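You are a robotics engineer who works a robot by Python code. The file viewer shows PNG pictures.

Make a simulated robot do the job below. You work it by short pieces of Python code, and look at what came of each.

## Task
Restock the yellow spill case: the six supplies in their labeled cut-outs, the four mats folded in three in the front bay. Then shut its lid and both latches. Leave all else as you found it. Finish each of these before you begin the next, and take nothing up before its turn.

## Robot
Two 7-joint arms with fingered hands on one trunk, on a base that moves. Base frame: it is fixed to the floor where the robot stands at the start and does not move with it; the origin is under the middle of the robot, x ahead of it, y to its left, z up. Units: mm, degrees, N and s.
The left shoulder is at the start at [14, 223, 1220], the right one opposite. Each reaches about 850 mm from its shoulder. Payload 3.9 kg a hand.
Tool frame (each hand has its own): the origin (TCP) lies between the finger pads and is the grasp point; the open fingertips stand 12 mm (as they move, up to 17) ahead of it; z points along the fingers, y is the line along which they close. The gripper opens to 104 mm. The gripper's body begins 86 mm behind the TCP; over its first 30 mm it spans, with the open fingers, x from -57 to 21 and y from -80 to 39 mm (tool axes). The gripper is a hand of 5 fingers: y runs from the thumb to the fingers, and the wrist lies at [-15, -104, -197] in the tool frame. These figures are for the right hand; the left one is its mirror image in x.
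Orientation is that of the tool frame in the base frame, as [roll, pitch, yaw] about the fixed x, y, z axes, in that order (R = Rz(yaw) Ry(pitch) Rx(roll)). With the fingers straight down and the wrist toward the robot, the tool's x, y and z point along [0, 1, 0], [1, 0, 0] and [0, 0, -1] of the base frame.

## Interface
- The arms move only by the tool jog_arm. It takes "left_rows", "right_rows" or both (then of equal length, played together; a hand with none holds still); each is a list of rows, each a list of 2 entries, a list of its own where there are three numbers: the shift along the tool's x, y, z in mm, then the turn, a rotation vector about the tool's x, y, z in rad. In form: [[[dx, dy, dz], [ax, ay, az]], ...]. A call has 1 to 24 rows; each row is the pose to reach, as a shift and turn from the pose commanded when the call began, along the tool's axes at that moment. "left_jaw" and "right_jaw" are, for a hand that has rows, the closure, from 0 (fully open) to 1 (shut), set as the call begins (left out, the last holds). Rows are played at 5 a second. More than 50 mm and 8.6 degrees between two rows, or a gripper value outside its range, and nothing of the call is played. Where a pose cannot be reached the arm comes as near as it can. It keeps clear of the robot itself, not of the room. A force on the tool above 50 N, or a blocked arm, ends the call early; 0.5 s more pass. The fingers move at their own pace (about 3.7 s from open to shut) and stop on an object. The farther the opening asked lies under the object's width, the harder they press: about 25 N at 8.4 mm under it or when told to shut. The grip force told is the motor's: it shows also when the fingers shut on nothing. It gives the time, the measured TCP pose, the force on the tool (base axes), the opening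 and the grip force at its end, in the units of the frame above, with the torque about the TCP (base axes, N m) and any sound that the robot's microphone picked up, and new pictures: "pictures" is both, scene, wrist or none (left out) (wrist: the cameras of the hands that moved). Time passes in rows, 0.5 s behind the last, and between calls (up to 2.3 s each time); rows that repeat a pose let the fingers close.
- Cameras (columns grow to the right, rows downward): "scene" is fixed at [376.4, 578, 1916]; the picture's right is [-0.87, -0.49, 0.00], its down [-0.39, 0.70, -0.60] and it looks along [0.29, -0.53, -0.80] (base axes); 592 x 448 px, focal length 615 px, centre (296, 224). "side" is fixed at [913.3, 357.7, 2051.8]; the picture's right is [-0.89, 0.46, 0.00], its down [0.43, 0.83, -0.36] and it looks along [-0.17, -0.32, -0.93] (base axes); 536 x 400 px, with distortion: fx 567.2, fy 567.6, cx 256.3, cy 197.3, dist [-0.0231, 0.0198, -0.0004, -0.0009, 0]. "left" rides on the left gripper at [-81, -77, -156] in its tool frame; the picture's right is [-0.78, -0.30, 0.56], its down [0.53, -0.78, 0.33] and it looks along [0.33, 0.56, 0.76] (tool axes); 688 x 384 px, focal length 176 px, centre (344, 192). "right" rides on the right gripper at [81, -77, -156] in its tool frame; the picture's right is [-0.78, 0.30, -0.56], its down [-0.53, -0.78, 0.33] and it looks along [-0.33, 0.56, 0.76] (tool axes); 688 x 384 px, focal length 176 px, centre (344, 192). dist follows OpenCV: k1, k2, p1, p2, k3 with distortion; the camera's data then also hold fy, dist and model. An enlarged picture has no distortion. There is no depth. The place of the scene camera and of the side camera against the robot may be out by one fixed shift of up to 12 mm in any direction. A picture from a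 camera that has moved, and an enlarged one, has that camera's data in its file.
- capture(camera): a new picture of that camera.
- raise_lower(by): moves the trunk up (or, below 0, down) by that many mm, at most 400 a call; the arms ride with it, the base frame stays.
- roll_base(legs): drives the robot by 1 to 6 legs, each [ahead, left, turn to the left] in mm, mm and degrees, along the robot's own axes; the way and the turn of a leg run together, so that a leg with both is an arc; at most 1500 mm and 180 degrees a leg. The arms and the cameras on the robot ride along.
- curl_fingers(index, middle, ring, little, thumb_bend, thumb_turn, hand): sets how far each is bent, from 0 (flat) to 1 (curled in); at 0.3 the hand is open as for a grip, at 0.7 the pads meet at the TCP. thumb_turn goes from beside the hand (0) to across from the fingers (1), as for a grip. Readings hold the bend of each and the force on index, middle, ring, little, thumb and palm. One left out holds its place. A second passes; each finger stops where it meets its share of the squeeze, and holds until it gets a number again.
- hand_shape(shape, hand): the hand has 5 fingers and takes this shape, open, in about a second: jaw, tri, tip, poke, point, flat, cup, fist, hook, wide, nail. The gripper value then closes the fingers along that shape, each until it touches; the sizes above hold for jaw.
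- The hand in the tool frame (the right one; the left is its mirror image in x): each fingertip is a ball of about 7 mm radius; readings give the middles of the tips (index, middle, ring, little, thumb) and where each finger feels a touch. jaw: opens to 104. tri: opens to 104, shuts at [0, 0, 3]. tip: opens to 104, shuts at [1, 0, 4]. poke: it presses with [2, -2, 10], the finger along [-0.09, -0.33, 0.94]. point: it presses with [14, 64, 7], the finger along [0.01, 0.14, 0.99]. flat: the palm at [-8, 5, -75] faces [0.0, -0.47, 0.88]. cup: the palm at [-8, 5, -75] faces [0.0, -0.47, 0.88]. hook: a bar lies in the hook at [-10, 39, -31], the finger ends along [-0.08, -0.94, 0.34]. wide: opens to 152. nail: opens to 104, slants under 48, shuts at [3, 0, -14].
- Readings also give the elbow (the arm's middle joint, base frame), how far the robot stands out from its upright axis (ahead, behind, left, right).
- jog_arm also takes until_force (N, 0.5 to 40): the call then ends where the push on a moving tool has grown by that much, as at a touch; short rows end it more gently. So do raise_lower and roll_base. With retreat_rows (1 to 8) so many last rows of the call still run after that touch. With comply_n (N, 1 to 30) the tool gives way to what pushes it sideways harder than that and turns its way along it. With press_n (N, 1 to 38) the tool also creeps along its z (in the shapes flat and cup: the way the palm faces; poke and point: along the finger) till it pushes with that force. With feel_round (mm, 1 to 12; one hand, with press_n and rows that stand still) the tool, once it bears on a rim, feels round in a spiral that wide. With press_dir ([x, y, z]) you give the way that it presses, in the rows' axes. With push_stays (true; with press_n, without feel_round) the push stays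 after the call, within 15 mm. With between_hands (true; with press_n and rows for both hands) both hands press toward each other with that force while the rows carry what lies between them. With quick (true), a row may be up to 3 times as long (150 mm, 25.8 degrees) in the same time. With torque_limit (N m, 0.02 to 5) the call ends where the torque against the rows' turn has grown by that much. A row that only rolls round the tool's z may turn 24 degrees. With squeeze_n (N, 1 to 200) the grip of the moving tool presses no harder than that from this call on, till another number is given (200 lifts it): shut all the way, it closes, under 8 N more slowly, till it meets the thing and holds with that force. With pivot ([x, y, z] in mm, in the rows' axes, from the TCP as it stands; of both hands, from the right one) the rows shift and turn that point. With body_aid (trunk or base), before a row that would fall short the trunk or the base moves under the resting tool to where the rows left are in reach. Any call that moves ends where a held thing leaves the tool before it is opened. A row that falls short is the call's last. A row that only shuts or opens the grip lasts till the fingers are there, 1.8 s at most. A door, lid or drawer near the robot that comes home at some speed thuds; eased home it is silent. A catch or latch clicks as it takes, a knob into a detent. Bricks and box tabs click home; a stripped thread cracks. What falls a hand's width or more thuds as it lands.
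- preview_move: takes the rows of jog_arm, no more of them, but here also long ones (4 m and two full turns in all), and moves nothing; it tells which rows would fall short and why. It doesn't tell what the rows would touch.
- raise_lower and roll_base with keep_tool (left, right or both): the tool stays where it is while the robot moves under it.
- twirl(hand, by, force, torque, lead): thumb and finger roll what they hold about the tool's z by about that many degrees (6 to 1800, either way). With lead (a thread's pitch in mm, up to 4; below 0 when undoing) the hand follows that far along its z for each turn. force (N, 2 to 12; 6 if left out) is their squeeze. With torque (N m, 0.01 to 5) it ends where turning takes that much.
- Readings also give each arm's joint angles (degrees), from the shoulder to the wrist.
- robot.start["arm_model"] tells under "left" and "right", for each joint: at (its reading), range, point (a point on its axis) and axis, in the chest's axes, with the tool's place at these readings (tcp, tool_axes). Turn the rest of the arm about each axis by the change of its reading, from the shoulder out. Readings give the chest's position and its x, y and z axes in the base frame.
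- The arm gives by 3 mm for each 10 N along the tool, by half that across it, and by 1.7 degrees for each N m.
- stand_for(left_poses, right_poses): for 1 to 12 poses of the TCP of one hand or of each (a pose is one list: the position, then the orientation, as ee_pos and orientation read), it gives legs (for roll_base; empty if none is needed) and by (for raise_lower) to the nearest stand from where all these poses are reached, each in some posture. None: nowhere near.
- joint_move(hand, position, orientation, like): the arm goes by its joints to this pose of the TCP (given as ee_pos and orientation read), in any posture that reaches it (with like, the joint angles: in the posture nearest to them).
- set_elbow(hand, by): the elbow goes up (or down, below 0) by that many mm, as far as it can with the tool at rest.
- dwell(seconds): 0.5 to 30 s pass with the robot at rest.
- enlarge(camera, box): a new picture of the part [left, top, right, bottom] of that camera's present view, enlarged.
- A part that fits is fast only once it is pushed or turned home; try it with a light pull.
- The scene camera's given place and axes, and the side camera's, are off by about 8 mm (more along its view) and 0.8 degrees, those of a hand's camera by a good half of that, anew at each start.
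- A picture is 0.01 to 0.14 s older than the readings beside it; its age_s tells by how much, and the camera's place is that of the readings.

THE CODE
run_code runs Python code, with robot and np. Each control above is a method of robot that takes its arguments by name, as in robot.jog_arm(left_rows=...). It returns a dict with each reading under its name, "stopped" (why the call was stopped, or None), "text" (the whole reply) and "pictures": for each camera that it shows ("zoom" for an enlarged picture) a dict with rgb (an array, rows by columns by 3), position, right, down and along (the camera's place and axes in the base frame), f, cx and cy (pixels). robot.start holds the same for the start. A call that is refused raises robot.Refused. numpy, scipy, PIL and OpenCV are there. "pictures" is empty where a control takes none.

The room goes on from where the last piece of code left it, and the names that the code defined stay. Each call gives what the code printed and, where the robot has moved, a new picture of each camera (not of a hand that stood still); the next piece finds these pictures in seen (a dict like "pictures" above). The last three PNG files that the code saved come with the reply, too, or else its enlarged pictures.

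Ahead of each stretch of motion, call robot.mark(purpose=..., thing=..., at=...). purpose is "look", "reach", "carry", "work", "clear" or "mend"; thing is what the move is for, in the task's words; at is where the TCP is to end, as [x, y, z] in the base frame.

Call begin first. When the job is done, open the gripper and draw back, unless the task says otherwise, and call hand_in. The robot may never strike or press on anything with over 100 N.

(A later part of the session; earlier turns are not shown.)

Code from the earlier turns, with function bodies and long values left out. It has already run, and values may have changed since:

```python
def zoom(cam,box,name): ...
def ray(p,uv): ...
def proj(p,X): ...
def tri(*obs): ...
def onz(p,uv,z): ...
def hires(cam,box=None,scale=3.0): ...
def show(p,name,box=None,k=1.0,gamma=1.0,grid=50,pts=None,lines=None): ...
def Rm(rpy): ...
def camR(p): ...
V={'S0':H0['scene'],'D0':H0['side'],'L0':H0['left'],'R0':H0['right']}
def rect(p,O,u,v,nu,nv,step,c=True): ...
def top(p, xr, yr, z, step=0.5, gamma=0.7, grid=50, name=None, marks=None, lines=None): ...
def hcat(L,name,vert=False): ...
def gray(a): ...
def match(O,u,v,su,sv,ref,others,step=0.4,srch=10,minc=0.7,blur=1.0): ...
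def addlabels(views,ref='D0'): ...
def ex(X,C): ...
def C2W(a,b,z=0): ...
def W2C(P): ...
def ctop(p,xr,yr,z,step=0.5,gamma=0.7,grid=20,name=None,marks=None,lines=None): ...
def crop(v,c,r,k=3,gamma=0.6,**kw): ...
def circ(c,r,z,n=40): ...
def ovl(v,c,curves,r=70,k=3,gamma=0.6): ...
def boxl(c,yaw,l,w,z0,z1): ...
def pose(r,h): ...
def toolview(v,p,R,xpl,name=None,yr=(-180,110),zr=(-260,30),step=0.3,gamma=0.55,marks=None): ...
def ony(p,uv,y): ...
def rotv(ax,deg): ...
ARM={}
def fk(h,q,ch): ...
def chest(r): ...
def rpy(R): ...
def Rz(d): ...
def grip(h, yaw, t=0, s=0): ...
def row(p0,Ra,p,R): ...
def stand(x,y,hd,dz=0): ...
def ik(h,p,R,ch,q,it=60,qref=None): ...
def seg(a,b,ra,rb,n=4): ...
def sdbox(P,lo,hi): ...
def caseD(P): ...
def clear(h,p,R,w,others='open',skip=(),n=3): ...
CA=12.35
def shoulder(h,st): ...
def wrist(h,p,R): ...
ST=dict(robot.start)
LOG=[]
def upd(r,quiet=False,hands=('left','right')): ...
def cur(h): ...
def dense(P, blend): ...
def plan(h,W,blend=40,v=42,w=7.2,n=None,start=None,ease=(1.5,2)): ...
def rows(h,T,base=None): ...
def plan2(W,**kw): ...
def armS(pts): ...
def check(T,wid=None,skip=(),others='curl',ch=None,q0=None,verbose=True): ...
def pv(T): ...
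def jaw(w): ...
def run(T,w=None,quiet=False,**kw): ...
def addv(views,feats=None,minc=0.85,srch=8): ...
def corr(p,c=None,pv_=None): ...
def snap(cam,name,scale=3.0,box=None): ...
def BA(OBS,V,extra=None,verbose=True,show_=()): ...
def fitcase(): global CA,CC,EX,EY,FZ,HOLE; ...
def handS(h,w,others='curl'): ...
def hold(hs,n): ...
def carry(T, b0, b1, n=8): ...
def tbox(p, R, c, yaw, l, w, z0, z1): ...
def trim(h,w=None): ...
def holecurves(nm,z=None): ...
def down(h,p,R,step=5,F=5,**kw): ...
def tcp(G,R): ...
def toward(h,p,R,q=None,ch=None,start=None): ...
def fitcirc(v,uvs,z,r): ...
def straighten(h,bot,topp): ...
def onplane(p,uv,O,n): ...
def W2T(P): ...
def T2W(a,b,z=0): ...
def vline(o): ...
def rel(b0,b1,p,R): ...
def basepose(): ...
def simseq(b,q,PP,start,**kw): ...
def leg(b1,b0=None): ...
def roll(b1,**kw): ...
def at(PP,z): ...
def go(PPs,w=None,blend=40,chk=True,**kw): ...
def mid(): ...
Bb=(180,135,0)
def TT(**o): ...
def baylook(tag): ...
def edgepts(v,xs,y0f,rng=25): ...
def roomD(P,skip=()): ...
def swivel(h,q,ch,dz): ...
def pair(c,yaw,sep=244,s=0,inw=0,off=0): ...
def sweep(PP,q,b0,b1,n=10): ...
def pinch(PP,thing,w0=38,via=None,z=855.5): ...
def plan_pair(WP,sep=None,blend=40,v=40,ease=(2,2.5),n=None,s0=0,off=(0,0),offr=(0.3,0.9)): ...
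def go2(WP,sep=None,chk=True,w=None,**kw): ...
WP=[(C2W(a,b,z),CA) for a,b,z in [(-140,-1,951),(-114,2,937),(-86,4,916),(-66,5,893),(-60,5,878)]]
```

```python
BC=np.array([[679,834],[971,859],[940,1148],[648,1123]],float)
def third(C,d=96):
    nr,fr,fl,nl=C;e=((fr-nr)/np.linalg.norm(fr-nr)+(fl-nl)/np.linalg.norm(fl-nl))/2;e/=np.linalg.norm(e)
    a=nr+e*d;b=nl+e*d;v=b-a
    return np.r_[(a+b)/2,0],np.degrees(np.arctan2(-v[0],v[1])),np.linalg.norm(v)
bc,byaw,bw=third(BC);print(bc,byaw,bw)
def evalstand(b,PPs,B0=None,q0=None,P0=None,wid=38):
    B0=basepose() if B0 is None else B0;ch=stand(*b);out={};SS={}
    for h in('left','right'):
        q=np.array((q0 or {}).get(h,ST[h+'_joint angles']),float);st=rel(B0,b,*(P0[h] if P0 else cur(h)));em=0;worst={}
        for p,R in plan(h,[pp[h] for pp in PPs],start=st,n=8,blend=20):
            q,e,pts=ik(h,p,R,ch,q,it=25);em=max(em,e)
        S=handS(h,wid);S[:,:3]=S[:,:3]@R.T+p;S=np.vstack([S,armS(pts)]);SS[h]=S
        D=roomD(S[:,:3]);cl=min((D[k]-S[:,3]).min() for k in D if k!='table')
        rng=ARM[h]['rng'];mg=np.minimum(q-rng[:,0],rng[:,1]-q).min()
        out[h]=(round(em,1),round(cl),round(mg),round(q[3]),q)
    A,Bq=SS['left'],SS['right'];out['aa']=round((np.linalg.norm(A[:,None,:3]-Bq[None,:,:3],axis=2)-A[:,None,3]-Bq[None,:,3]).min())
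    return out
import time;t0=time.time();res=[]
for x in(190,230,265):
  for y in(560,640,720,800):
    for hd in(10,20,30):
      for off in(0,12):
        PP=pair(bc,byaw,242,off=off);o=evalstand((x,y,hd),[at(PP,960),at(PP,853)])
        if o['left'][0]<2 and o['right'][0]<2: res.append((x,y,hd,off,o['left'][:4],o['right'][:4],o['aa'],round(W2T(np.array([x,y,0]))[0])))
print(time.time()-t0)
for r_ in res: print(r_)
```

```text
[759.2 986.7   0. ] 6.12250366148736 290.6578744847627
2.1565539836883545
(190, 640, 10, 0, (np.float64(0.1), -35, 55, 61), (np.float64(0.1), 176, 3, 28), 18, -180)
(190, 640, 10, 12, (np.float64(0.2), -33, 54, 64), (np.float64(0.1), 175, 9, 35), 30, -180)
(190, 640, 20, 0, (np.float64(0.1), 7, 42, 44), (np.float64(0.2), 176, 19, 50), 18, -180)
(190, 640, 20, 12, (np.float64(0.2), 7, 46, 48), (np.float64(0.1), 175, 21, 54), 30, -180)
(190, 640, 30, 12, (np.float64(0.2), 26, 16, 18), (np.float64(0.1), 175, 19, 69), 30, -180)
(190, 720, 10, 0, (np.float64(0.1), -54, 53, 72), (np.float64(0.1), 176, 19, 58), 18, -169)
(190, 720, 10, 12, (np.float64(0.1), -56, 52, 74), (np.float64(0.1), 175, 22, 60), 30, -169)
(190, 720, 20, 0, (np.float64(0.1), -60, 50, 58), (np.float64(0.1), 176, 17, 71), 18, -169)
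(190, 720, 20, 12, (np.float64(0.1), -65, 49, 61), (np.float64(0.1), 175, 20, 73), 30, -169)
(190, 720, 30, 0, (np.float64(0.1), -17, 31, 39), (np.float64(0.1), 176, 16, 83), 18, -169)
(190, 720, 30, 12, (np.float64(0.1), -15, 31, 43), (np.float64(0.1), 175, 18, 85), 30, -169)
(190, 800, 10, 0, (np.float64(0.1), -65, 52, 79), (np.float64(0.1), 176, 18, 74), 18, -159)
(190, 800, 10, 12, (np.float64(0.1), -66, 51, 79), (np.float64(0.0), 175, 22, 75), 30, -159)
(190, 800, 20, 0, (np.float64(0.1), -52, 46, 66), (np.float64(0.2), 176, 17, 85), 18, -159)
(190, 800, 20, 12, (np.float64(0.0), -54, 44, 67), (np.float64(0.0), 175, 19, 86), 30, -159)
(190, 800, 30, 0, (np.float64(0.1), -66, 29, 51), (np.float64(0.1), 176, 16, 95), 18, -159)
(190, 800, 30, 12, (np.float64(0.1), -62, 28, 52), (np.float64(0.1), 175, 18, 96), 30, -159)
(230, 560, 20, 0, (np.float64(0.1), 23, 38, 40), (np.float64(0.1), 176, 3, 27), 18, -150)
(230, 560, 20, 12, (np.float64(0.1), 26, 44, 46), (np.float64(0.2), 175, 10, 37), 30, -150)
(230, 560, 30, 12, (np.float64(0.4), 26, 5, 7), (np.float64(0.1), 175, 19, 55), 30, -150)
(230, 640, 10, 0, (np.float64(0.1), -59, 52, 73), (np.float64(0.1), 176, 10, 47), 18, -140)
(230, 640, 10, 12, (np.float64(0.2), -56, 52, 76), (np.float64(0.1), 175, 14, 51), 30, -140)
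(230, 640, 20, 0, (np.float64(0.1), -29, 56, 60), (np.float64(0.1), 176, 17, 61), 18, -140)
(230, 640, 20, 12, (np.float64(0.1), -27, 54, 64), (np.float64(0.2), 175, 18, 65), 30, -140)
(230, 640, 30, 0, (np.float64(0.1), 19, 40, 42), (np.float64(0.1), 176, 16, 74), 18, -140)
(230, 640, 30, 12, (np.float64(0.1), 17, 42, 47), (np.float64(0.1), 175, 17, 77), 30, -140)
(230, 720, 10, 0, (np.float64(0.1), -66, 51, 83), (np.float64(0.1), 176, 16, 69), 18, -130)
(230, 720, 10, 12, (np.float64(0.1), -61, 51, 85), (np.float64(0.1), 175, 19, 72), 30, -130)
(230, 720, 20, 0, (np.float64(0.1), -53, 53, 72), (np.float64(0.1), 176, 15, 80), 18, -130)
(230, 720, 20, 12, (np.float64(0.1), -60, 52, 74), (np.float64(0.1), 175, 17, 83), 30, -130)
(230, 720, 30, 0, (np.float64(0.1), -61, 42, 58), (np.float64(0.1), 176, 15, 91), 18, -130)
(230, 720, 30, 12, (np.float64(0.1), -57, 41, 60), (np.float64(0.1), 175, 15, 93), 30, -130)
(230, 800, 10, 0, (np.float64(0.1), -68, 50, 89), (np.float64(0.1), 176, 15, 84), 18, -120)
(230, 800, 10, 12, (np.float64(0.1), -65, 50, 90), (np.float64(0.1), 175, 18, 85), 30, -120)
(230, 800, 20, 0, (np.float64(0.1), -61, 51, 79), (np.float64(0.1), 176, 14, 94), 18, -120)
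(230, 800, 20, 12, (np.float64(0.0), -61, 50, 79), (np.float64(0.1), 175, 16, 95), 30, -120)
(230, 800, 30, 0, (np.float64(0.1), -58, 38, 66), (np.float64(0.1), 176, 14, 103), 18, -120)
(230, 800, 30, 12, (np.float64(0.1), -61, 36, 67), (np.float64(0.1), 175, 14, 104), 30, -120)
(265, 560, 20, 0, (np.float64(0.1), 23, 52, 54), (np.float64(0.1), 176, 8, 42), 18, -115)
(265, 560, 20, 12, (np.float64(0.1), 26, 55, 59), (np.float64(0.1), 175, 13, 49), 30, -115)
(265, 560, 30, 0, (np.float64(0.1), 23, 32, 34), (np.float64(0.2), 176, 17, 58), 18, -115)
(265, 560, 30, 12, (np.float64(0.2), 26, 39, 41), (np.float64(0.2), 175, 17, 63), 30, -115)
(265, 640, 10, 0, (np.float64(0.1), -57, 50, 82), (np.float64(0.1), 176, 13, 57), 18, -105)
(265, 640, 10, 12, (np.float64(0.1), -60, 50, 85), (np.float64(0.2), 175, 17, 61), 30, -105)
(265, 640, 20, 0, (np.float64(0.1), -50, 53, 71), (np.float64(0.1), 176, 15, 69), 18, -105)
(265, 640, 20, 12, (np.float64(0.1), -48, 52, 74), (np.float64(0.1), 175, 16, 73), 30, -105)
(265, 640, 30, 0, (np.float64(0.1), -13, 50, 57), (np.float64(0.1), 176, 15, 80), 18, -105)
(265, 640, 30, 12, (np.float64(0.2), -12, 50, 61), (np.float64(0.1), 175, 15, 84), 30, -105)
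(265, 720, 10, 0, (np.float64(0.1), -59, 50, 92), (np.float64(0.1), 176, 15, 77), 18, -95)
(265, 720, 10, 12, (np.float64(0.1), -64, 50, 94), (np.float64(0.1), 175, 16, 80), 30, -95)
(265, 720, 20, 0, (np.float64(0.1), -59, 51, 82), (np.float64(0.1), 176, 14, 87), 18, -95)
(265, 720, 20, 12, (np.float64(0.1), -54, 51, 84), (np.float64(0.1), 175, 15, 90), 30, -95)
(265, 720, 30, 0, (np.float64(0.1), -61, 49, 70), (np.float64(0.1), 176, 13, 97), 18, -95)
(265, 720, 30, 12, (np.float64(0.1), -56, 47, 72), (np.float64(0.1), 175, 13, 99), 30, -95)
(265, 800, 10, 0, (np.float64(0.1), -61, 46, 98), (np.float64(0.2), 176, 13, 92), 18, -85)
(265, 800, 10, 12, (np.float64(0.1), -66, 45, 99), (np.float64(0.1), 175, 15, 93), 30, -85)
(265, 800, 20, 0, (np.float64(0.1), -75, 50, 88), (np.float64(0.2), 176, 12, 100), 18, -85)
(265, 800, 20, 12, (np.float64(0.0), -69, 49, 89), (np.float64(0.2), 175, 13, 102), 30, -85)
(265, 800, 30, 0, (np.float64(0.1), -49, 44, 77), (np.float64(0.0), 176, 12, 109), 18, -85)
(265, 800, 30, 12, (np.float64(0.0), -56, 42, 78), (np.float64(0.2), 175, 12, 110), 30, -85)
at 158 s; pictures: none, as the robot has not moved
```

```python
for b in [(215,590,20),(215,610,22),(230,570,20),(230,590,22),(230,610,25),(240,590,24),(245,570,22)]:
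  for off in (0,8):
    PP=pair(bc,byaw,242,off=off);o=evalstand(b,[at(PP,960),at(PP,853)])
    print(b,off,[float(x) for x in o['left'][:4]],[float(x) for x in o['right'][:4]],o['aa'],round(W2T(np.array([b[0],b[1],0]))[0]))
Bu=(230,585,22)
q={h:ST[h+'_joint angles'] for h in('left','right')}
sweep({h:cur(h) for h in q},q,basepose(),Bu)
print([ (round(l['time']),l['robot x, y and heading']) for l in LOG if 'robot x, y and heading' in l][-1:], [k for k in ST if not k.startswith(('left','right'))])
print(ST['stands out'])
```

```text
(215, 590, 20) 0 [0.1, 23.0, 41.0, 43.0] [0.1, 176.0, 12.0, 38.0] 18 -161
(215, 590, 20) 8 [0.2, 27.0, 44.0, 46.0] [0.1, 175.0, 15.0, 43.0] 24 -161
(215, 610, 22) 0 [0.1, 23.0, 42.0, 44.0] [0.1, 176.0, 18.0, 51.0] 18 -159
(215, 610, 22) 8 [0.1, 22.0, 46.0, 48.0] [0.1, 175.0, 19.0, 54.0] 24 -159
(230, 570, 20) 0 [0.1, 23.0, 41.0, 43.0] [0.0, 176.0, 7.0, 34.0] 18 -149
(230, 570, 20) 8 [0.1, 27.0, 46.0, 48.0] [0.2, 175.0, 11.0, 40.0] 24 -149
(230, 590, 22) 0 [0.1, 23.0, 43.0, 45.0] [0.2, 176.0, 16.0, 48.0] 18 -146
(230, 590, 22) 8 [0.1, 27.0, 47.0, 49.0] [0.2, 175.0, 19.0, 52.0] 24 -146
(230, 610, 25) 0 [0.1, 23.0, 43.0, 45.0] [0.1, 176.0, 17.0, 59.0] 18 -144
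(230, 610, 25) 8 [0.1, 23.0, 46.0, 48.0] [0.1, 175.0, 18.0, 62.0] 24 -144
(240, 590, 24) 0 [0.1, 23.0, 44.0, 46.0] [0.1, 176.0, 17.0, 54.0] 18 -136
(240, 590, 24) 8 [0.1, 27.0, 48.0, 50.0] [0.1, 175.0, 18.0, 57.0] 24 -136
(245, 570, 22) 0 [0.2, 23.0, 44.0, 46.0] [0.1, 176.0, 12.0, 44.0] 18 -134
(245, 570, 22) 8 [0.2, 27.0, 48.0, 50.0] [0.1, 175.0, 16.0, 48.0] 24 -134
 sweep left [(57, 'lw'), (89, 'front'), (101, 'latchL')]
 sweep right [(48, 'lid'), (61, 'lw'), (72, 'gran')]
[] ['stopped', 'text', 'time', 'trunk travel left (down, up)', 'robot x, y, heading', 'stands out', 'chest position', 'chest axes', 'pictures', 'arm_model', 'stopped in row 6 (right hand)', 'stopped in row 10 (left hand)', 'stopped in row 10 (right hand)', 'stopped in row 9 (right hand)']
[650.0, 340.0, 290.0, 550.0]
at 158 s; pictures: none, as the robot has not moved
```

```python
Bu=(224,600,22)
robot.mark(purpose='reach',thing='blue mat',at=[float(bc[0]),float(bc[1]),853])
r=roll(Bu)
snap('left','Lu1');snap('right','Ru1')
hcat([top(V['Lu1'],(600,1020),(480,1230),843,0.9,name=None,lines=[list(BC)+[BC[0]]]),top(V['Ru1'],(600,1020),(480,1230),843,0.9,lines=[list(BC)+[BC[0]]])],'a')
```

```text
t 161.4 stopped: None
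  left [730.0, 765.7, 1019.9] [-179.9, 0.0, 125.3] F [-0.8, 0.4, -0.8] w 29.5 g 0.0 ff [0.1, 0.0, 0.0, 0.0, 0.0, 0.0] q [90.6, 4.6, -90.0, 82.3, 52.9, -90.1, 90.3] el [443.0, 954.0, 1219.0]
  right [869.7, 570.1, 1020.0] [-179.9, 0.3, 125.4] F [-0.2, 0.0, -0.4] w 32.0 g 0.0 ff [0.0, 0.0, 0.0, 0.0, 0.0, 0.0] q [79.0, 53.0, -72.8, 87.8, -111.5, 63.1, -156.9] el [606.0, 260.0, 1183.0]
base [218.9 609.5  22.8] [650.0, 340.0, 290.0, 550.0]
at 161 s; pictures: scene, right, left, side, a.png
```

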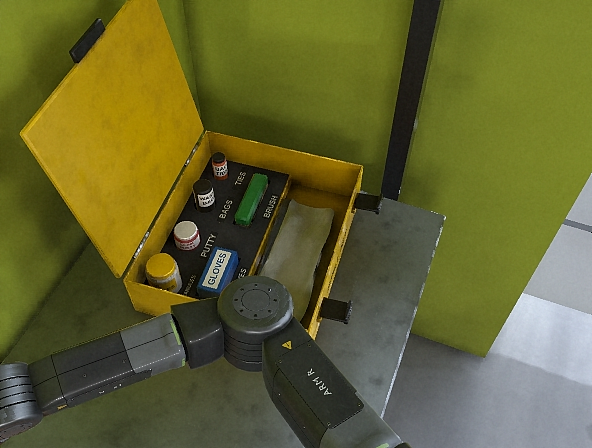

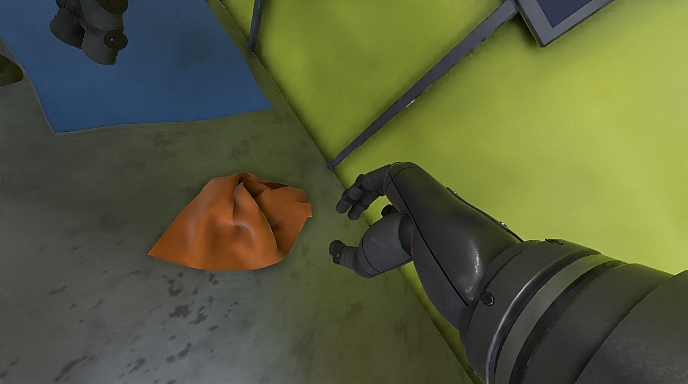

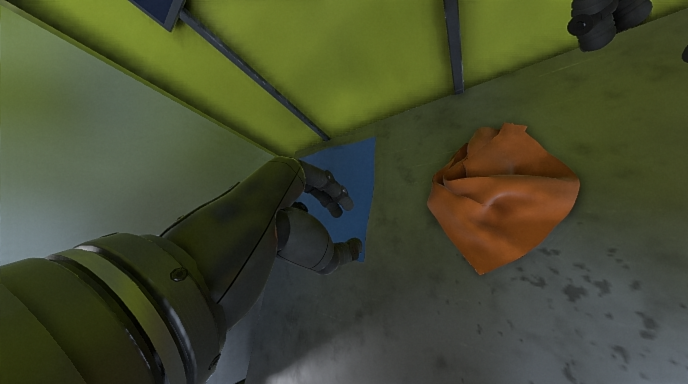

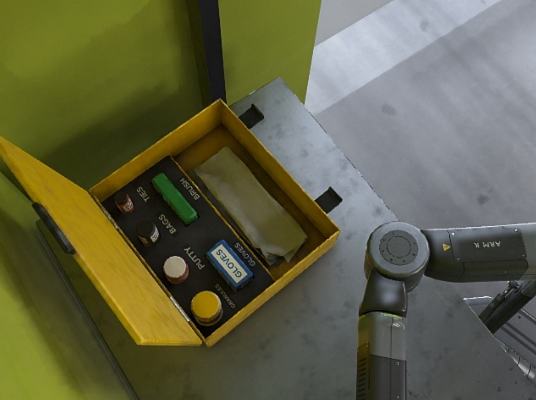

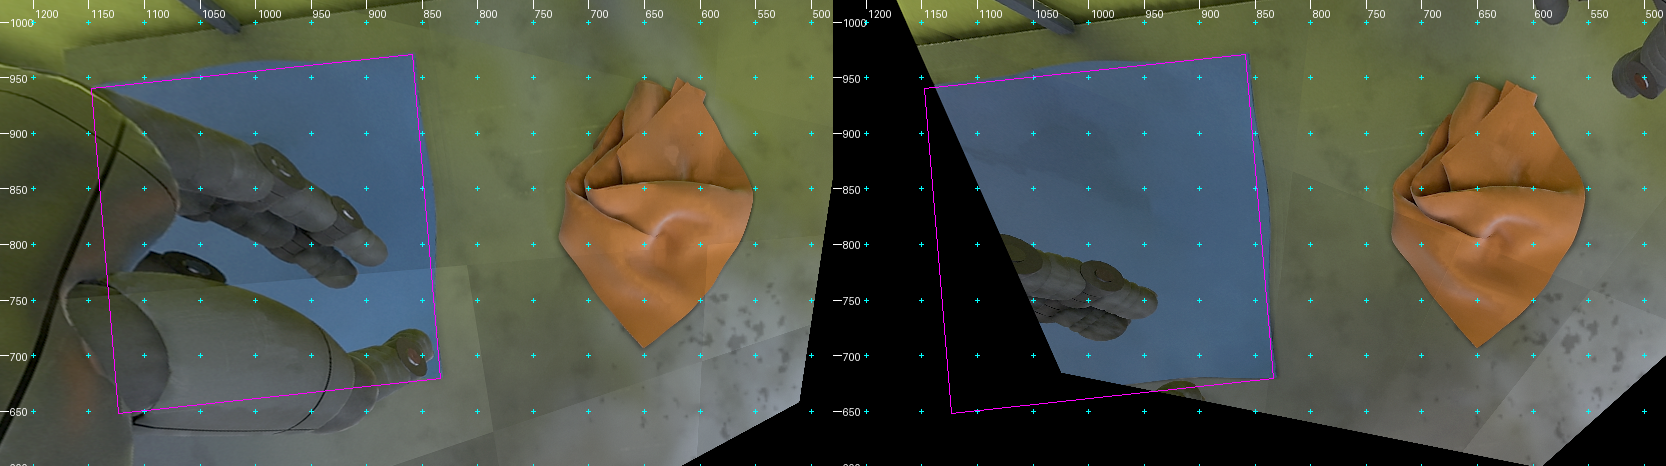

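```python
bc2=bc+np.array([2,-3,0]);PU=pair(bc2,byaw,242)
c,yaw,sp=mid()
via=pair(np.r_[bc2[:2]+[2,-60],975],byaw+6,240)
T=plan2({h:[via[h],at(PU,905)[h],at(PU,855.5)[h]] for h in PU},v=36,ease=(1.5,3),blend=35)
check(T,{'left':38,'right':38});pv(T)
# which part is nearest the panel
q=np.array(ST['left_joint angles'],float)
for p,R in T['left']: q,e,pts=ik('left',p,R,chest(ST),q)
S=handS('left',38,'open');S[:,:3]=S[:,:3]@R.T+p;S=np.vstack([S,armS(pts)]);d=roomD(S[:,:3])['panel']-S[:,3]
i=np.argsort(d)[:6];print(np.c_[S[i],d[i]])
print(np.c_[armS(pts),d[-len(armS(pts)):]])
```

```text
left n 14 ikerr 0.1 q [ 73.  28. -86.  44.  82. -39.   0.] elbow [ 354. 1057. 1130.] [((-8, 8), 'panel'), ((2, 13), 'table'), ((169, 11), 'bwall'), ((497, 0), 'lid'), ((520, 0), 'lw')]
right n 14 ikerr 0.1 q [  70.   -1.  -86.   54. -146.   72.  -99.] elbow [ 592.  550. 1105.] [((2, 13), 'table'), ((120, 0), 'bwall'), ((204, 0), 'lw'), ((208, 0), 'front'), ((217, 11), 'panel')]
arm-arm 7
preview: ['every row is in reach']
[[ 354.2 1057.  1130.4   58.    26.3]
 [ 354.2 1057.  1130.4   58.    26.3]
 [ 642.7 1107.8 1052.8   45.    26.7]
 [ 643.2 1107.8 1052.5   45.    26.7]
 [ 585.  1097.6 1068.3   47.6   26.9]
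 [ 527.3 1087.5 1083.8   50.2   27. ]]
[[ 145.2  820.5 1220.3   65.   268.1]
 [ 197.5  879.6 1197.9   63.2  195.2]
 [ 249.7  938.8 1175.4   61.5  125.6]
 [ 302.   997.9 1152.9   59.8   63.9]
 [ 354.2 1057.  1130.4   58.    26.3]
 [ 354.2 1057.  1130.4   58.    26.3]
 [ 411.9 1067.2 1114.8   55.4   27.3]
 [ 469.6 1077.3 1099.3   52.8   27.1]
 [ 527.3 1087.5 1083.8   50.2   27. ]
 [ 585.  1097.6 1068.3   47.6   26.9]
 [ 642.7 1107.8 1052.8   45.    26.7]]
at 161 s; pictures: scene, side
```

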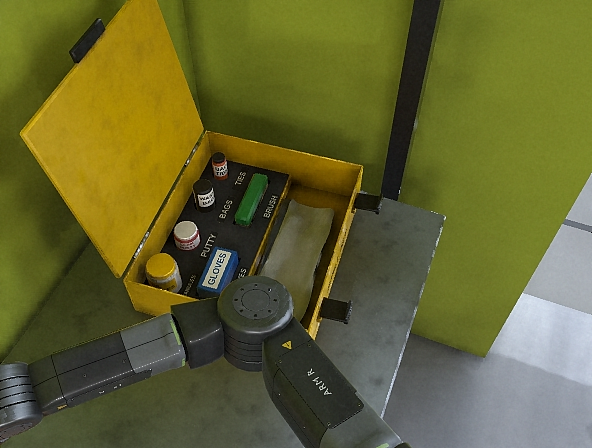

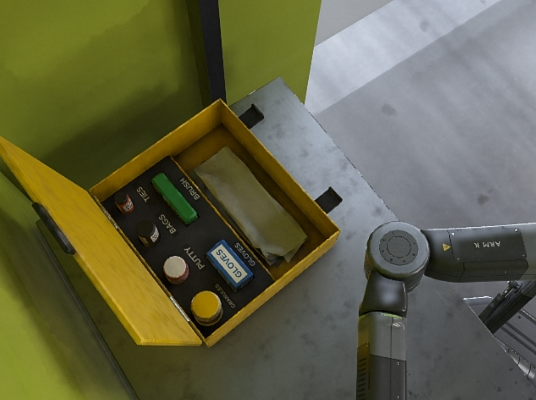

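```python
def chain(T,q0,ch=None,wid=38,verbose=True):
    return check(T,{'left':wid,'right':wid},ch=ch,q0=q0,verbose=verbose)
def prof(T,h,key,q0=None,ch=None,w=38):
    q=np.array((q0 or {}).get(h,ST[h+'_joint angles']),float);ch=ch or chest(ST);out=[]
    for p,R in T[h]:
        q,e,pts=ik(h,p,R,ch,q);S=handS(h,w,'open');S[:,:3]=S[:,:3]@R.T+p;S=np.vstack([S,armS(pts)])
        out.append((round((roomD(S[:,:3])[key]-S[:,3]).min()),round(q[3])))
    return out
v1=pair(np.r_[bc2[:2]+[14,-85],935],byaw+8,244);v2=pair(np.r_[bc2[:2]+[2,-8],885],byaw,242)
T=plan2({h:[v1[h],v2[h],at(PU,855.5)[h]] for h in PU},v=36,ease=(1.5,3),blend=22)
q1=check(T,{'left':38,'right':38});print(prof(T,'left','panel'));print([np.round(p).tolist() for p,R in T['left']][-5:])
# lift
B=basepose();pc,_=rel(Bb,B,C2W(-120,0,1178),np.eye(3));yc=CA+B[2]-Bb[2];print(pc,yc)
W=[pair(np.r_[bc2[:2]+[22,-6],910],byaw,242),pair(np.r_[bc2[:2]+[45,-35],1000],byaw+3,242),pair(np.r_[bc2[:2]+[35,-120],1100],byaw+10,242),pair(pc,yc,242)]
T2={h:plan(h,[w[h] for w in W],start=at(PU,853)[h],n=18,blend=40) for h in PU}
q2=chain(T2,q1,wid=3);print(prof(T2,'left','panel',q1,w=3));print(prof(T2,'right','bwall',q1,w=3))
```

```text
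left n 13 ikerr 0.2 q [ 73.  28. -87.  44.  83. -38.   0.] elbow [ 355. 1057. 1132.] [((2, 12), 'table'), ((7, 8), 'panel'), ((169, 11), 'bwall'), ((496, 0), 'lid'), ((519, 0), 'lw')]
right n 13 ikerr 0.1 q [  69.   -1.  -85.   54. -147.   73. -100.] elbow [ 590.  550. 1102.] [((2, 12), 'table'), ((120, 0), 'bwall'), ((203, 0), 'lw'), ((207, 0), 'front'), ((217, 12), 'panel')]
arm-arm 8
[(129, 83), (102, 84), (78, 85), (58, 84), (40, 83), (27, 80), (16, 76), (10, 71), (7, 65), (10, 57), (18, 49), (24, 46), (26, 44)]
[[747.0, 1045.0, 918.0], [749.0, 1074.0, 899.0], [750.0, 1096.0, 879.0], [749.0, 1102.0, 862.0], [748.0, 1104.0, 856.0]]
[ 761.9  632.9 1178. ] 34.9572790301641
left n 18 ikerr 0.2 q [113.   3. -89.  83.  74. -96.  90.] elbow [ 428.  933. 1343.] [((13, 0), 'table'), ((27, 6), 'panel'), ((145, 4), 'bwall'), ((490, 17), 'lid'), ((574, 17), 'lw')]
right n 18 ikerr 0.2 q [  90.   56.  -60.   92. -104.   85. -159.] elbow [ 602.  246. 1226.] [((12, 0), 'table'), ((135, 6), 'bwall'), ((219, 0), 'panel'), ((237, 17), 'lw'), ((239, 17), 'front')]
arm-arm 1
[(29, 44), (32, 44), (33, 45), (33, 47), (33, 50), (30, 56), (27, 61), (28, 66), (30, 70), (36, 75), (45, 79), (57, 82), (72, 84), (89, 85), (110, 85), (133, 85), (152, 84), (160, 83)]
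[(172, 54), (162, 55), (152, 57), (143, 59), (135, 61), (131, 64), (130, 68), (131, 73), (132, 76), (133, 80), (135, 83), (138, 87), (141, 90), (144, 91), (147, 92), (150, 93), (152, 92), (153, 92)]
at 161 s; pictures: none, as the robot has not moved
```

```python
def pp_sim(c,yaw,sp,WP,s0=0,blend=40,v=40,ease=(2,2.5),off=(0,0),offr=(0.3,0.9),sep=None):
    global mid
    m0=mid;mid=lambda:(np.array(c,float),yaw,sp)
    try: return plan_pair(WP,sep,blend=blend,v=v,ease=ease,s0=s0,off=off,offr=offr)
    finally: mid=m0
c,yaw,sp=mid();print(c,yaw,sp)
WPa=[(np.r_[bc2[:2]+[62,-85],940],byaw+7),(np.r_[bc2[:2]+[22,-12],890],byaw),(np.r_[bc2[:2],868],byaw),(np.r_[bc2[:2],855.5],byaw)]
T=plan_pair(WPa,242,blend=20,v=36,ease=(1.5,3.5))
q1=check(T,{'left':38,'right':38});print(prof(T,'left','panel'));print([np.round(p).tolist() for p,R in T['left']][-6:]);pv(T)
WPl=[(np.r_[bc2[:2]+[22,-6],910],byaw),(np.r_[bc2[:2]+[48,-35],1000],byaw+3),(np.r_[bc2[:2]+[40,-125],1100],byaw+10),(pc,yc)]
T2=pp_sim(np.r_[bc2[:2],853],byaw,242,WPl)
q2=chain(T2,q1,wid=3);print(prof(T2,'left','panel',q1,w=3))
sweep({h:T2[h][-1] for h in T2},q2,B,Bb)
```

```text
[ 799.9  667.9 1020. ] 35.53490680104396 240.3652637133744
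left n 13 ikerr 0.1 q [ 72.  28. -84.  44.  81. -39.  -0.] elbow [ 354. 1057. 1128.] [((2, 12), 'table'), ((24, 11), 'panel'), ((138, 7), 'bwall'), ((496, 0), 'lid'), ((520, 0), 'lw')]
right n 13 ikerr 0.1 q [  70.   -1.  -85.   54. -147.   72. -100.] elbow [ 591.  550. 1104.] [((2, 12), 'table'), ((109, 6), 'bwall'), ((204, 0), 'lw'), ((208, 0), 'front'), ((217, 11), 'panel')]
arm-arm 17
[(130, 82), (104, 82), (83, 80), (67, 77), (57, 72), (52, 66), (53, 57), (49, 51), (42, 48), (40, 43), (28, 45), (24, 45), (26, 44)]
[[790.0, 1034.0, 929.0], [781.0, 1062.0, 910.0], [771.0, 1088.0, 891.0], [755.0, 1100.0, 875.0], [748.0, 1104.0, 861.0], [748.0, 1104.0, 856.0]]
preview: ['every row is in reach']
left n 16 ikerr 0.2 q [111.   2. -86.  83.  72. -98.  90.] elbow [ 432.  934. 1333.] [((12, 0), 'table'), ((29, 0), 'panel'), ((142, 4), 'bwall'), ((490, 15), 'lid'), ((574, 15), 'lw')]
right n 16 ikerr 0.1 q [  90.   56.  -61.   92. -103.   85. -159.] elbow [ 602.  245. 1228.] [((12, 0), 'table'), ((132, 5), 'bwall'), ((219, 0), 'panel'), ((239, 15), 'lw'), ((240, 15), 'front')]
arm-arm 18
[(29, 44), (33, 44), (35, 45), (36, 47), (37, 49), (33, 56), (31, 62), (34, 67), (39, 73), (48, 78), (62, 82), (81, 84), (104, 85), (132, 85), (152, 84), (159, 83)]
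 sweep left [(159, 'panel'), (214, 'lw'), (217, 'front')]
 sweep right [(83, 'wall'), (98, 'post'), (119, 'lid')]
at 161 s; pictures: scene, side
```

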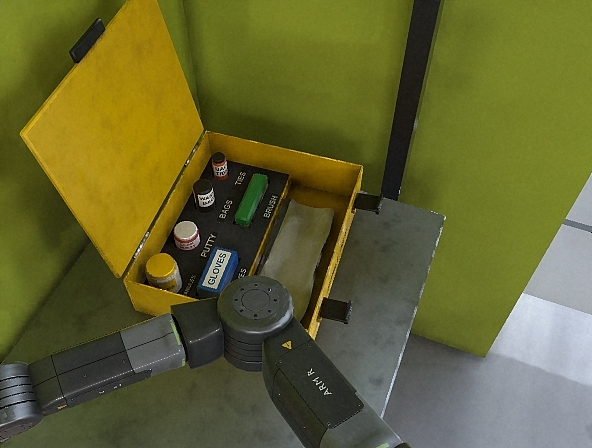

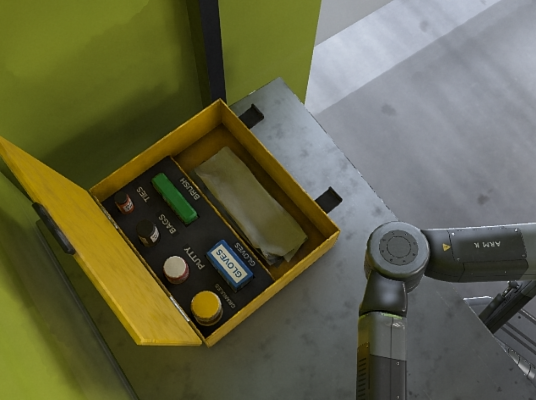

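```python
robot.mark(purpose='reach',thing='blue mat',at=[float(bc2[0]),float(bc2[1]),853])
r=run(T,{'left':38,'right':38})
if not r['stopped']:
    r=run({h:[at(PU,854.5)[h]]*2 for h in PU},press_n=4)
    robot.mark(purpose='work',thing='blue mat',at=[float(bc2[0]),float(bc2[1]),853])
    r=run(hold(('left','right'),7),{'left':0,'right':0},press_n=4)
snap('left','Lu2');snap('right','Ru2')
hcat([show(V['Lu2'],None,[850,0,2064,1152],0.7,gamma=0.65),show(V['Ru2'],None,[0,0,1214,1152],0.7,gamma=0.65)],'a')
```

```text
t 165.2 stopped: None
  left [748.2, 1103.9, 856.0] [180.0, 0.1, 96.1] F [0.2, 0.7, -0.6] w 36.7 g 0.1 ff [0.0, 0.1, 0.0, 0.1, 0.0, 0.0] q [71.9, 28.5, -82.7, 45.8, 78.7, -40.1, 1.0] el [350.0, 1059.0, 1126.0]
  right [773.4, 863.2, 855.4] [-179.9, 0.1, 96.0] F [0.3, 0.1, 0.1] w 38.2 g 0.1 ff [0.1, 0.0, 0.1, 0.0, 0.0, 0.1] q [71.6, 0.1, -88.8, 55.1, -143.9, 71.9, -97.6] el [594.0, 548.0, 1112.0]
   * left joints allow a turn about the tool's z of : [20.0, -80.0]
   * right joints allow a turn about the tool's z of : [30.0, -50.0]
t 166.0 stopped: None
  left [748.8, 1103.4, 852.6] [179.9, 0.1, 96.0] F [-0.3, 0.7, 2.4] w 37.1 g 0.1 ff [0.1, 0.1, 0.0, 0.1, 0.0, 0.1] q [71.5, 28.0, -82.4, 44.8, 78.8, -39.7, 0.3] el [351.1, 1056.0, 1124.0]
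  right [774.4, 863.2, 852.9] [179.7, 0.0, 96.4] F [-0.1, 0.5, 2.7] w 38.2 g 0.1 ff [0.0, 0.0, 0.0, 0.0, 0.0, 0.0] q [71.3, 0.1, -89.0, 54.8, -144.2, 71.0, -97.7] el [594.0, 547.0, 1111.0]
   * left joints allow a turn about the tool's z of : [20.0, -80.0]
   * right joints allow a turn about the tool's z of : [30.0, -50.0]
t 169.7 stopped: None
  left [749.6, 1102.6, 853.8] [179.9, 0.2, 96.0] F [-0.1, -0.6, 3.2] w 0.0 g 24.9 ff [0.0, 0.1, 0.0, 0.0, 0.0, 0.1] q [71.6, 27.8, -82.3, 44.7, 79.0, -39.8, 0.2] el [352.0, 1056.0, 1124.0]
  right [774.6, 864.4, 853.7] [179.7, -0.1, 96.5] F [-0.7, 2.0, 3.6] w 0.0 g 24.2 ff [0.0, 0.1, 0.1, 0.1, 0.0, 0.0] q [71.4, 0.0, -89.0, 54.6, -144.2, 70.9, -97.7] el [594.0, 548.0, 1111.0]
   * left joints allow a turn about the tool's z of : [20.0, -70.0]
   * right joints allow a turn about the tool's z of : [30.0, -50.0]
at 170 s; pictures: scene, right, left, side, a.png
```

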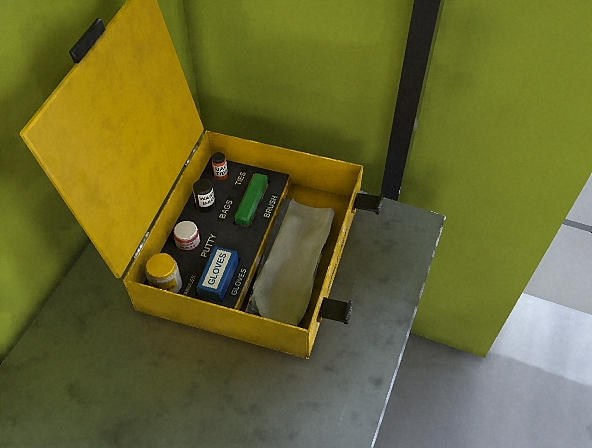

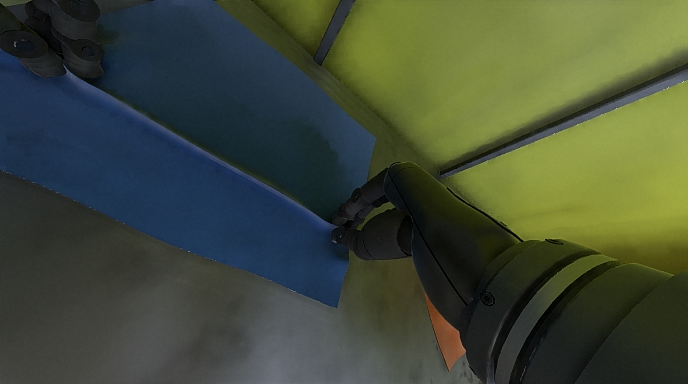

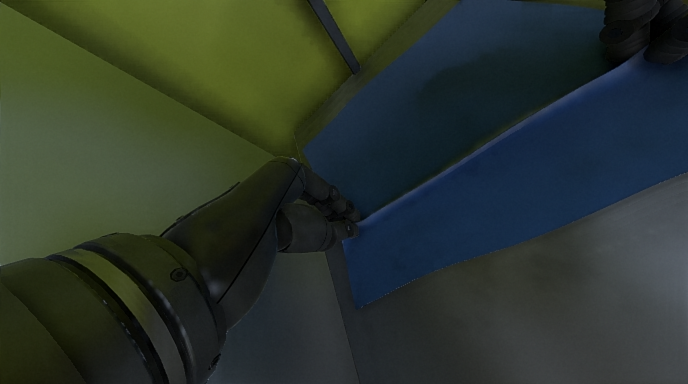

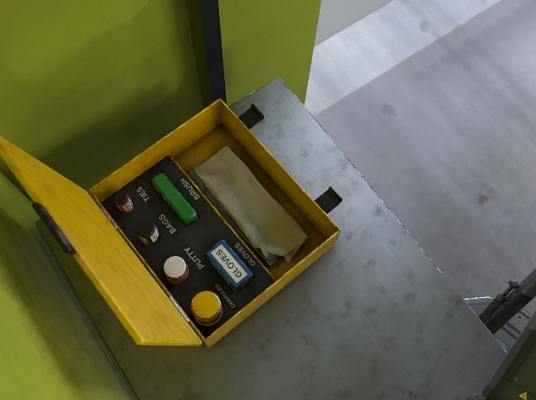

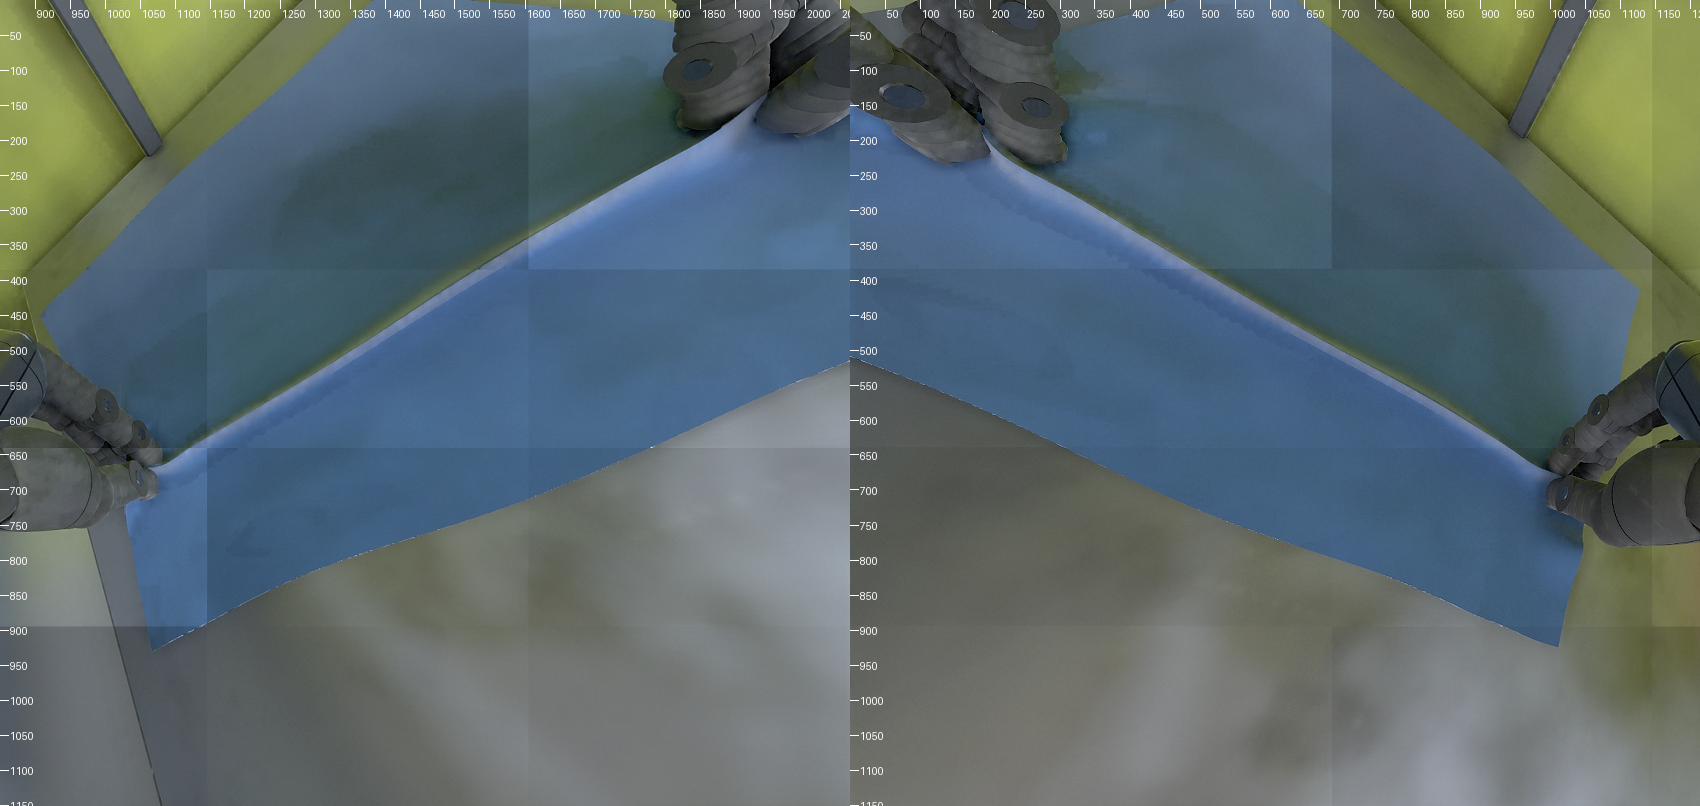

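```python
print([ (k,ST[k]) for k in ST if 'tips' in k])
robot.mark(purpose='carry',thing='blue mat',at=C2W(-150,0,1090).tolist())
c,yaw,sp=mid();print(c,yaw,sp)
r=go2(WPl,blend=40)
snap('left','Lu3');snap('right','Ru3')
```

```text
[('left_fingertips', [[-9.5, 6.0, 4.7], [9.7, 2.1, 3.1], [25.5, -5.0, -64.4], [36.5, -6.1, -71.4], [-1.9, -5.9, 3.9]]), ('right_fingertips', [[8.7, 4.1, 3.8], [-7.6, 2.4, 2.7], [-25.0, -4.3, -65.5], [-36.8, -5.7, -69.8], [2.0, -8.8, 4.6]])]
[762.1 983.5 853.8] 5.991475888694455 239.50835058511
left n 16 ikerr 0.2 q [ 109.    2.  -84.   82.   70. -100.   89.] elbow [ 435.  933. 1324.] [((13, 0), 'table'), ((30, 0), 'panel'), ((143, 4), 'bwall'), ((489, 15), 'lid'), ((573, 15), 'lw')]
right n 16 ikerr 0.1 q [  94.   57.  -65.   92. -101.   82. -159.] elbow [ 597.  242. 1238.] [((13, 0), 'table'), ((132, 5), 'bwall'), ((218, 0), 'panel'), ((247, 15), 'lw'), ((248, 15), 'front')]
arm-arm 16
preview: ['every row is in reach']
t 174.2 stopped: None
  left [694.0, 730.0, 1173.7] [179.8, -0.3, 124.9] F [0.8, -1.2, -0.9] w 0.0 g 24.5 ff [0.1, 0.1, 0.1, 0.0, 0.0, 0.0] q [108.2, 1.9, -83.5, 83.3, 68.9, -100.5, 89.2] el [435.0, 934.0, 1321.0]
  right [830.4, 531.9, 1175.9] [-180.0, -0.3, 124.8] F [-1.0, 2.4, -0.5] w 0.0 g 25.4 ff [0.0, 0.1, 0.0, 0.0, 0.1, 0.1] q [93.2, 57.2, -65.0, 92.7, -101.5, 82.7, -158.0] el [596.0, 239.0, 1237.0]
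   * left joints allow a turn about the tool's z of : [150.0, -60.0]
   * right joints allow a turn about the tool's z of : [140.0, -10.0]
at 175 s; pictures: scene, right, left, side, 1369_zoom.png, 1370_zoom.png, 1371_zoom.png
```

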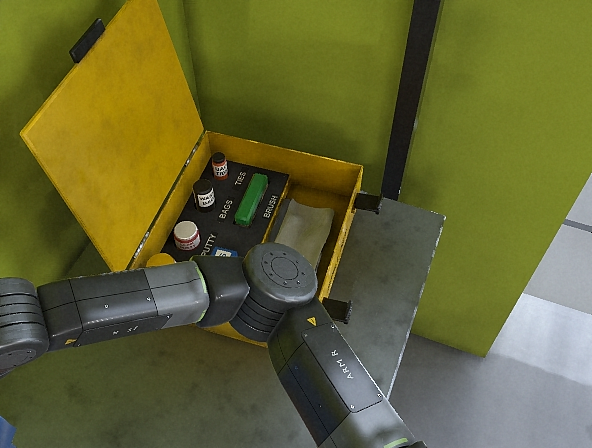

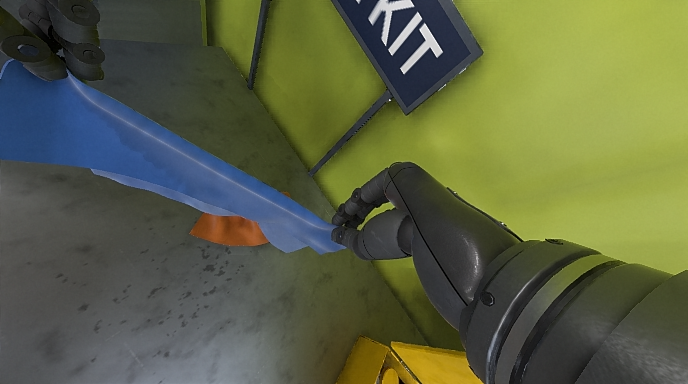

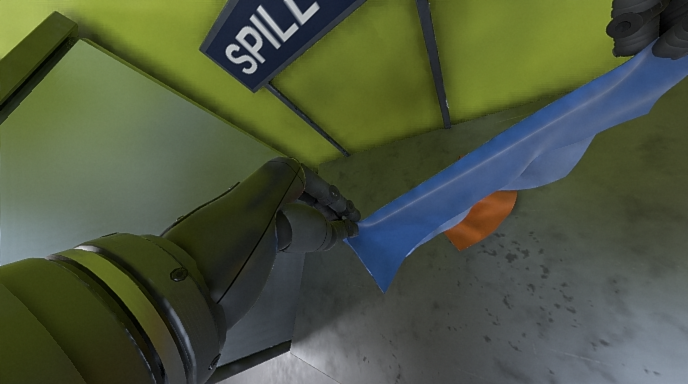

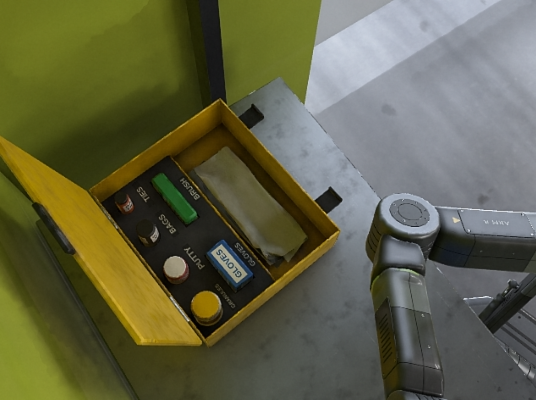

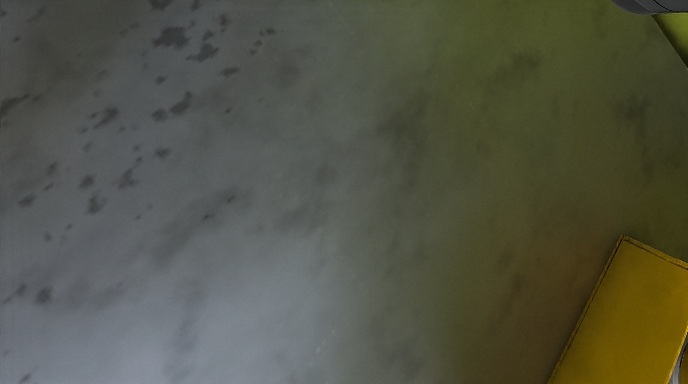

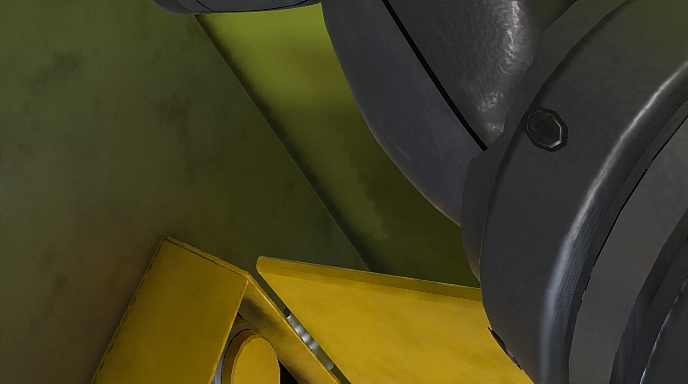

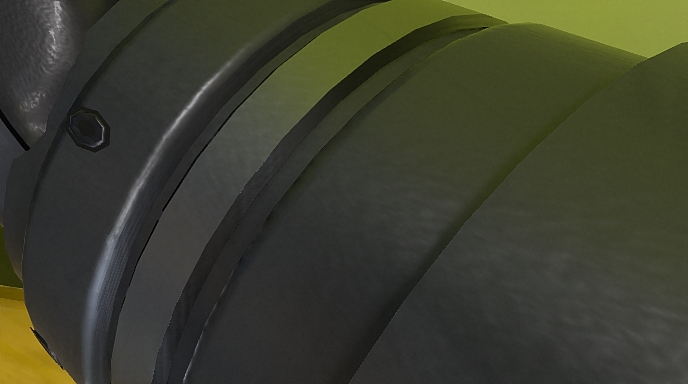

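```python
B=basepose();c,yaw,sp=mid()
q0={h:ST[h+'_joint angles'] for h in('left','right')}
for bb in [Bb,(170,135,0),(165,125,0)]:
    c1,_=rel(B,bb,c,np.eye(3));y1=yaw+bb[2]-B[2]
    WP=[(C2W(a,0,z),CA,s) for a,z,s in [(-155,1095,0),(-155,1062,0),(-131,1053,0),(-93,1027,0),(-45,977,0),(-35,960,2),(-61,947,8),(-89,926,14),(-109,903,18),(-124,890,20)]]
    T=pp_sim(c1,y1,sp,WP,v=18,blend=15)
    print(bb,W2C(c1));q=check(T,{'left':5,'right':5},ch=stand(*bb),q0=q0)
print(ARM['right']['rng'],ARM['left']['rng'])
```

```text
(180, 135, 0) [-120.    -0.9 1174.8]
left n 24 ikerr 0.1 q [ 81.   2. -96.  73.  65. -80.  87.] elbow [ 516.  349. 1160.] [((22, 23), 'lw'), ((23, 23), 'front'), ((28, 23), 'latchL'), ((33, 23), 'table'), ((54, 21), 'foam')]
right n 24 ikerr 0.1 q [  71.   49.  -78.   79. -107.   68. -162.] elbow [ 412. -322. 1146.] [((22, 23), 'rw'), ((23, 23), 'front'), ((28, 23), 'latchR'), ((33, 23), 'table'), ((54, 21), 'foam')]
arm-arm 17
(170, 135, 0) [-129.7    1.2 1174.8]
left n 24 ikerr 0.1 q [ 80.   1. -95.  70.  65. -79.  85.] elbow [ 506.  345. 1160.] [((22, 23), 'lw'), ((23, 23), 'front'), ((28, 23), 'latchL'), ((33, 23), 'table'), ((54, 21), 'foam')]
right n 24 ikerr 0.1 q [  71.   47.  -78.   76. -107.   68. -163.] elbow [ 409. -315. 1145.] [((22, 23), 'rw'), ((23, 23), 'front'), ((28, 23), 'latchR'), ((33, 23), 'table'), ((54, 21), 'foam')]
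arm-arm 17
(165, 125, 0) [-136.7   -7.5 1174.8]
left n 24 ikerr 0.1 q [ 80.   3. -95.  70.  65. -79.  84.] elbow [ 501.  342. 1160.] [((22, 23), 'lw'), ((23, 23), 'front'), ((28, 23), 'latchL'), ((33, 23), 'table'), ((54, 21), 'foam')]
right n 24 ikerr 0.1 q [  71.   46.  -78.   75. -107.   68. -163.] elbow [ 410. -318. 1144.] [((22, 23), 'rw'), ((23, 23), 'front'), ((28, 23), 'latchR'), ((33, 23), 'table'), ((54, 21), 'foam')]
arm-arm 17
[[ -66.  170.]
 [ -23.  147.]
 [-147.  147.]
 [   2.  144.]
 [-164.  164.]
 [-115.  115.]
 [-172.  172.]] [[ -66.  170.]
 [ -23.  147.]
 [-147.  147.]
 [   2.  144.]
 [-164.  164.]
 [-115.  115.]
 [-172.  172.]]
at 175 s; pictures: none, as the robot has not moved
```

```python
r=roll(Bb)
c,yaw,sp=mid();print(W2C(c),yaw-CA,sp)
baylook('u4')
```

```text
t 179.1 stopped: None
  left [662.8, 60.2, 1173.5] [179.8, -0.4, 101.9] F [0.6, -1.7, -0.8] w 0.0 g 25.5 ff [0.0, 0.0, 0.0, 0.0, 0.0, 0.0] q [108.2, 1.8, -83.6, 83.2, 68.9, -100.6, 89.2] el [505.0, 350.0, 1321.0]
  right [711.1, -175.5, 1175.2] [-180.0, -0.3, 101.8] F [-0.1, 1.6, -0.5] w 0.0 g 25.8 ff [0.0, 0.1, 0.0, 0.0, 0.0, 0.0] q [93.2, 57.3, -65.0, 92.8, -101.6, 82.6, -158.1] el [381.0, -352.0, 1237.0]
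base [178.1 134.7  -0.2] [580.0, 340.0, 280.0, 570.0]
[-123.3   -3.1 1174.3] -0.573668990338529 240.60396921081747
at 181 s; pictures: scene, right, left, side, a.png, b.png
```

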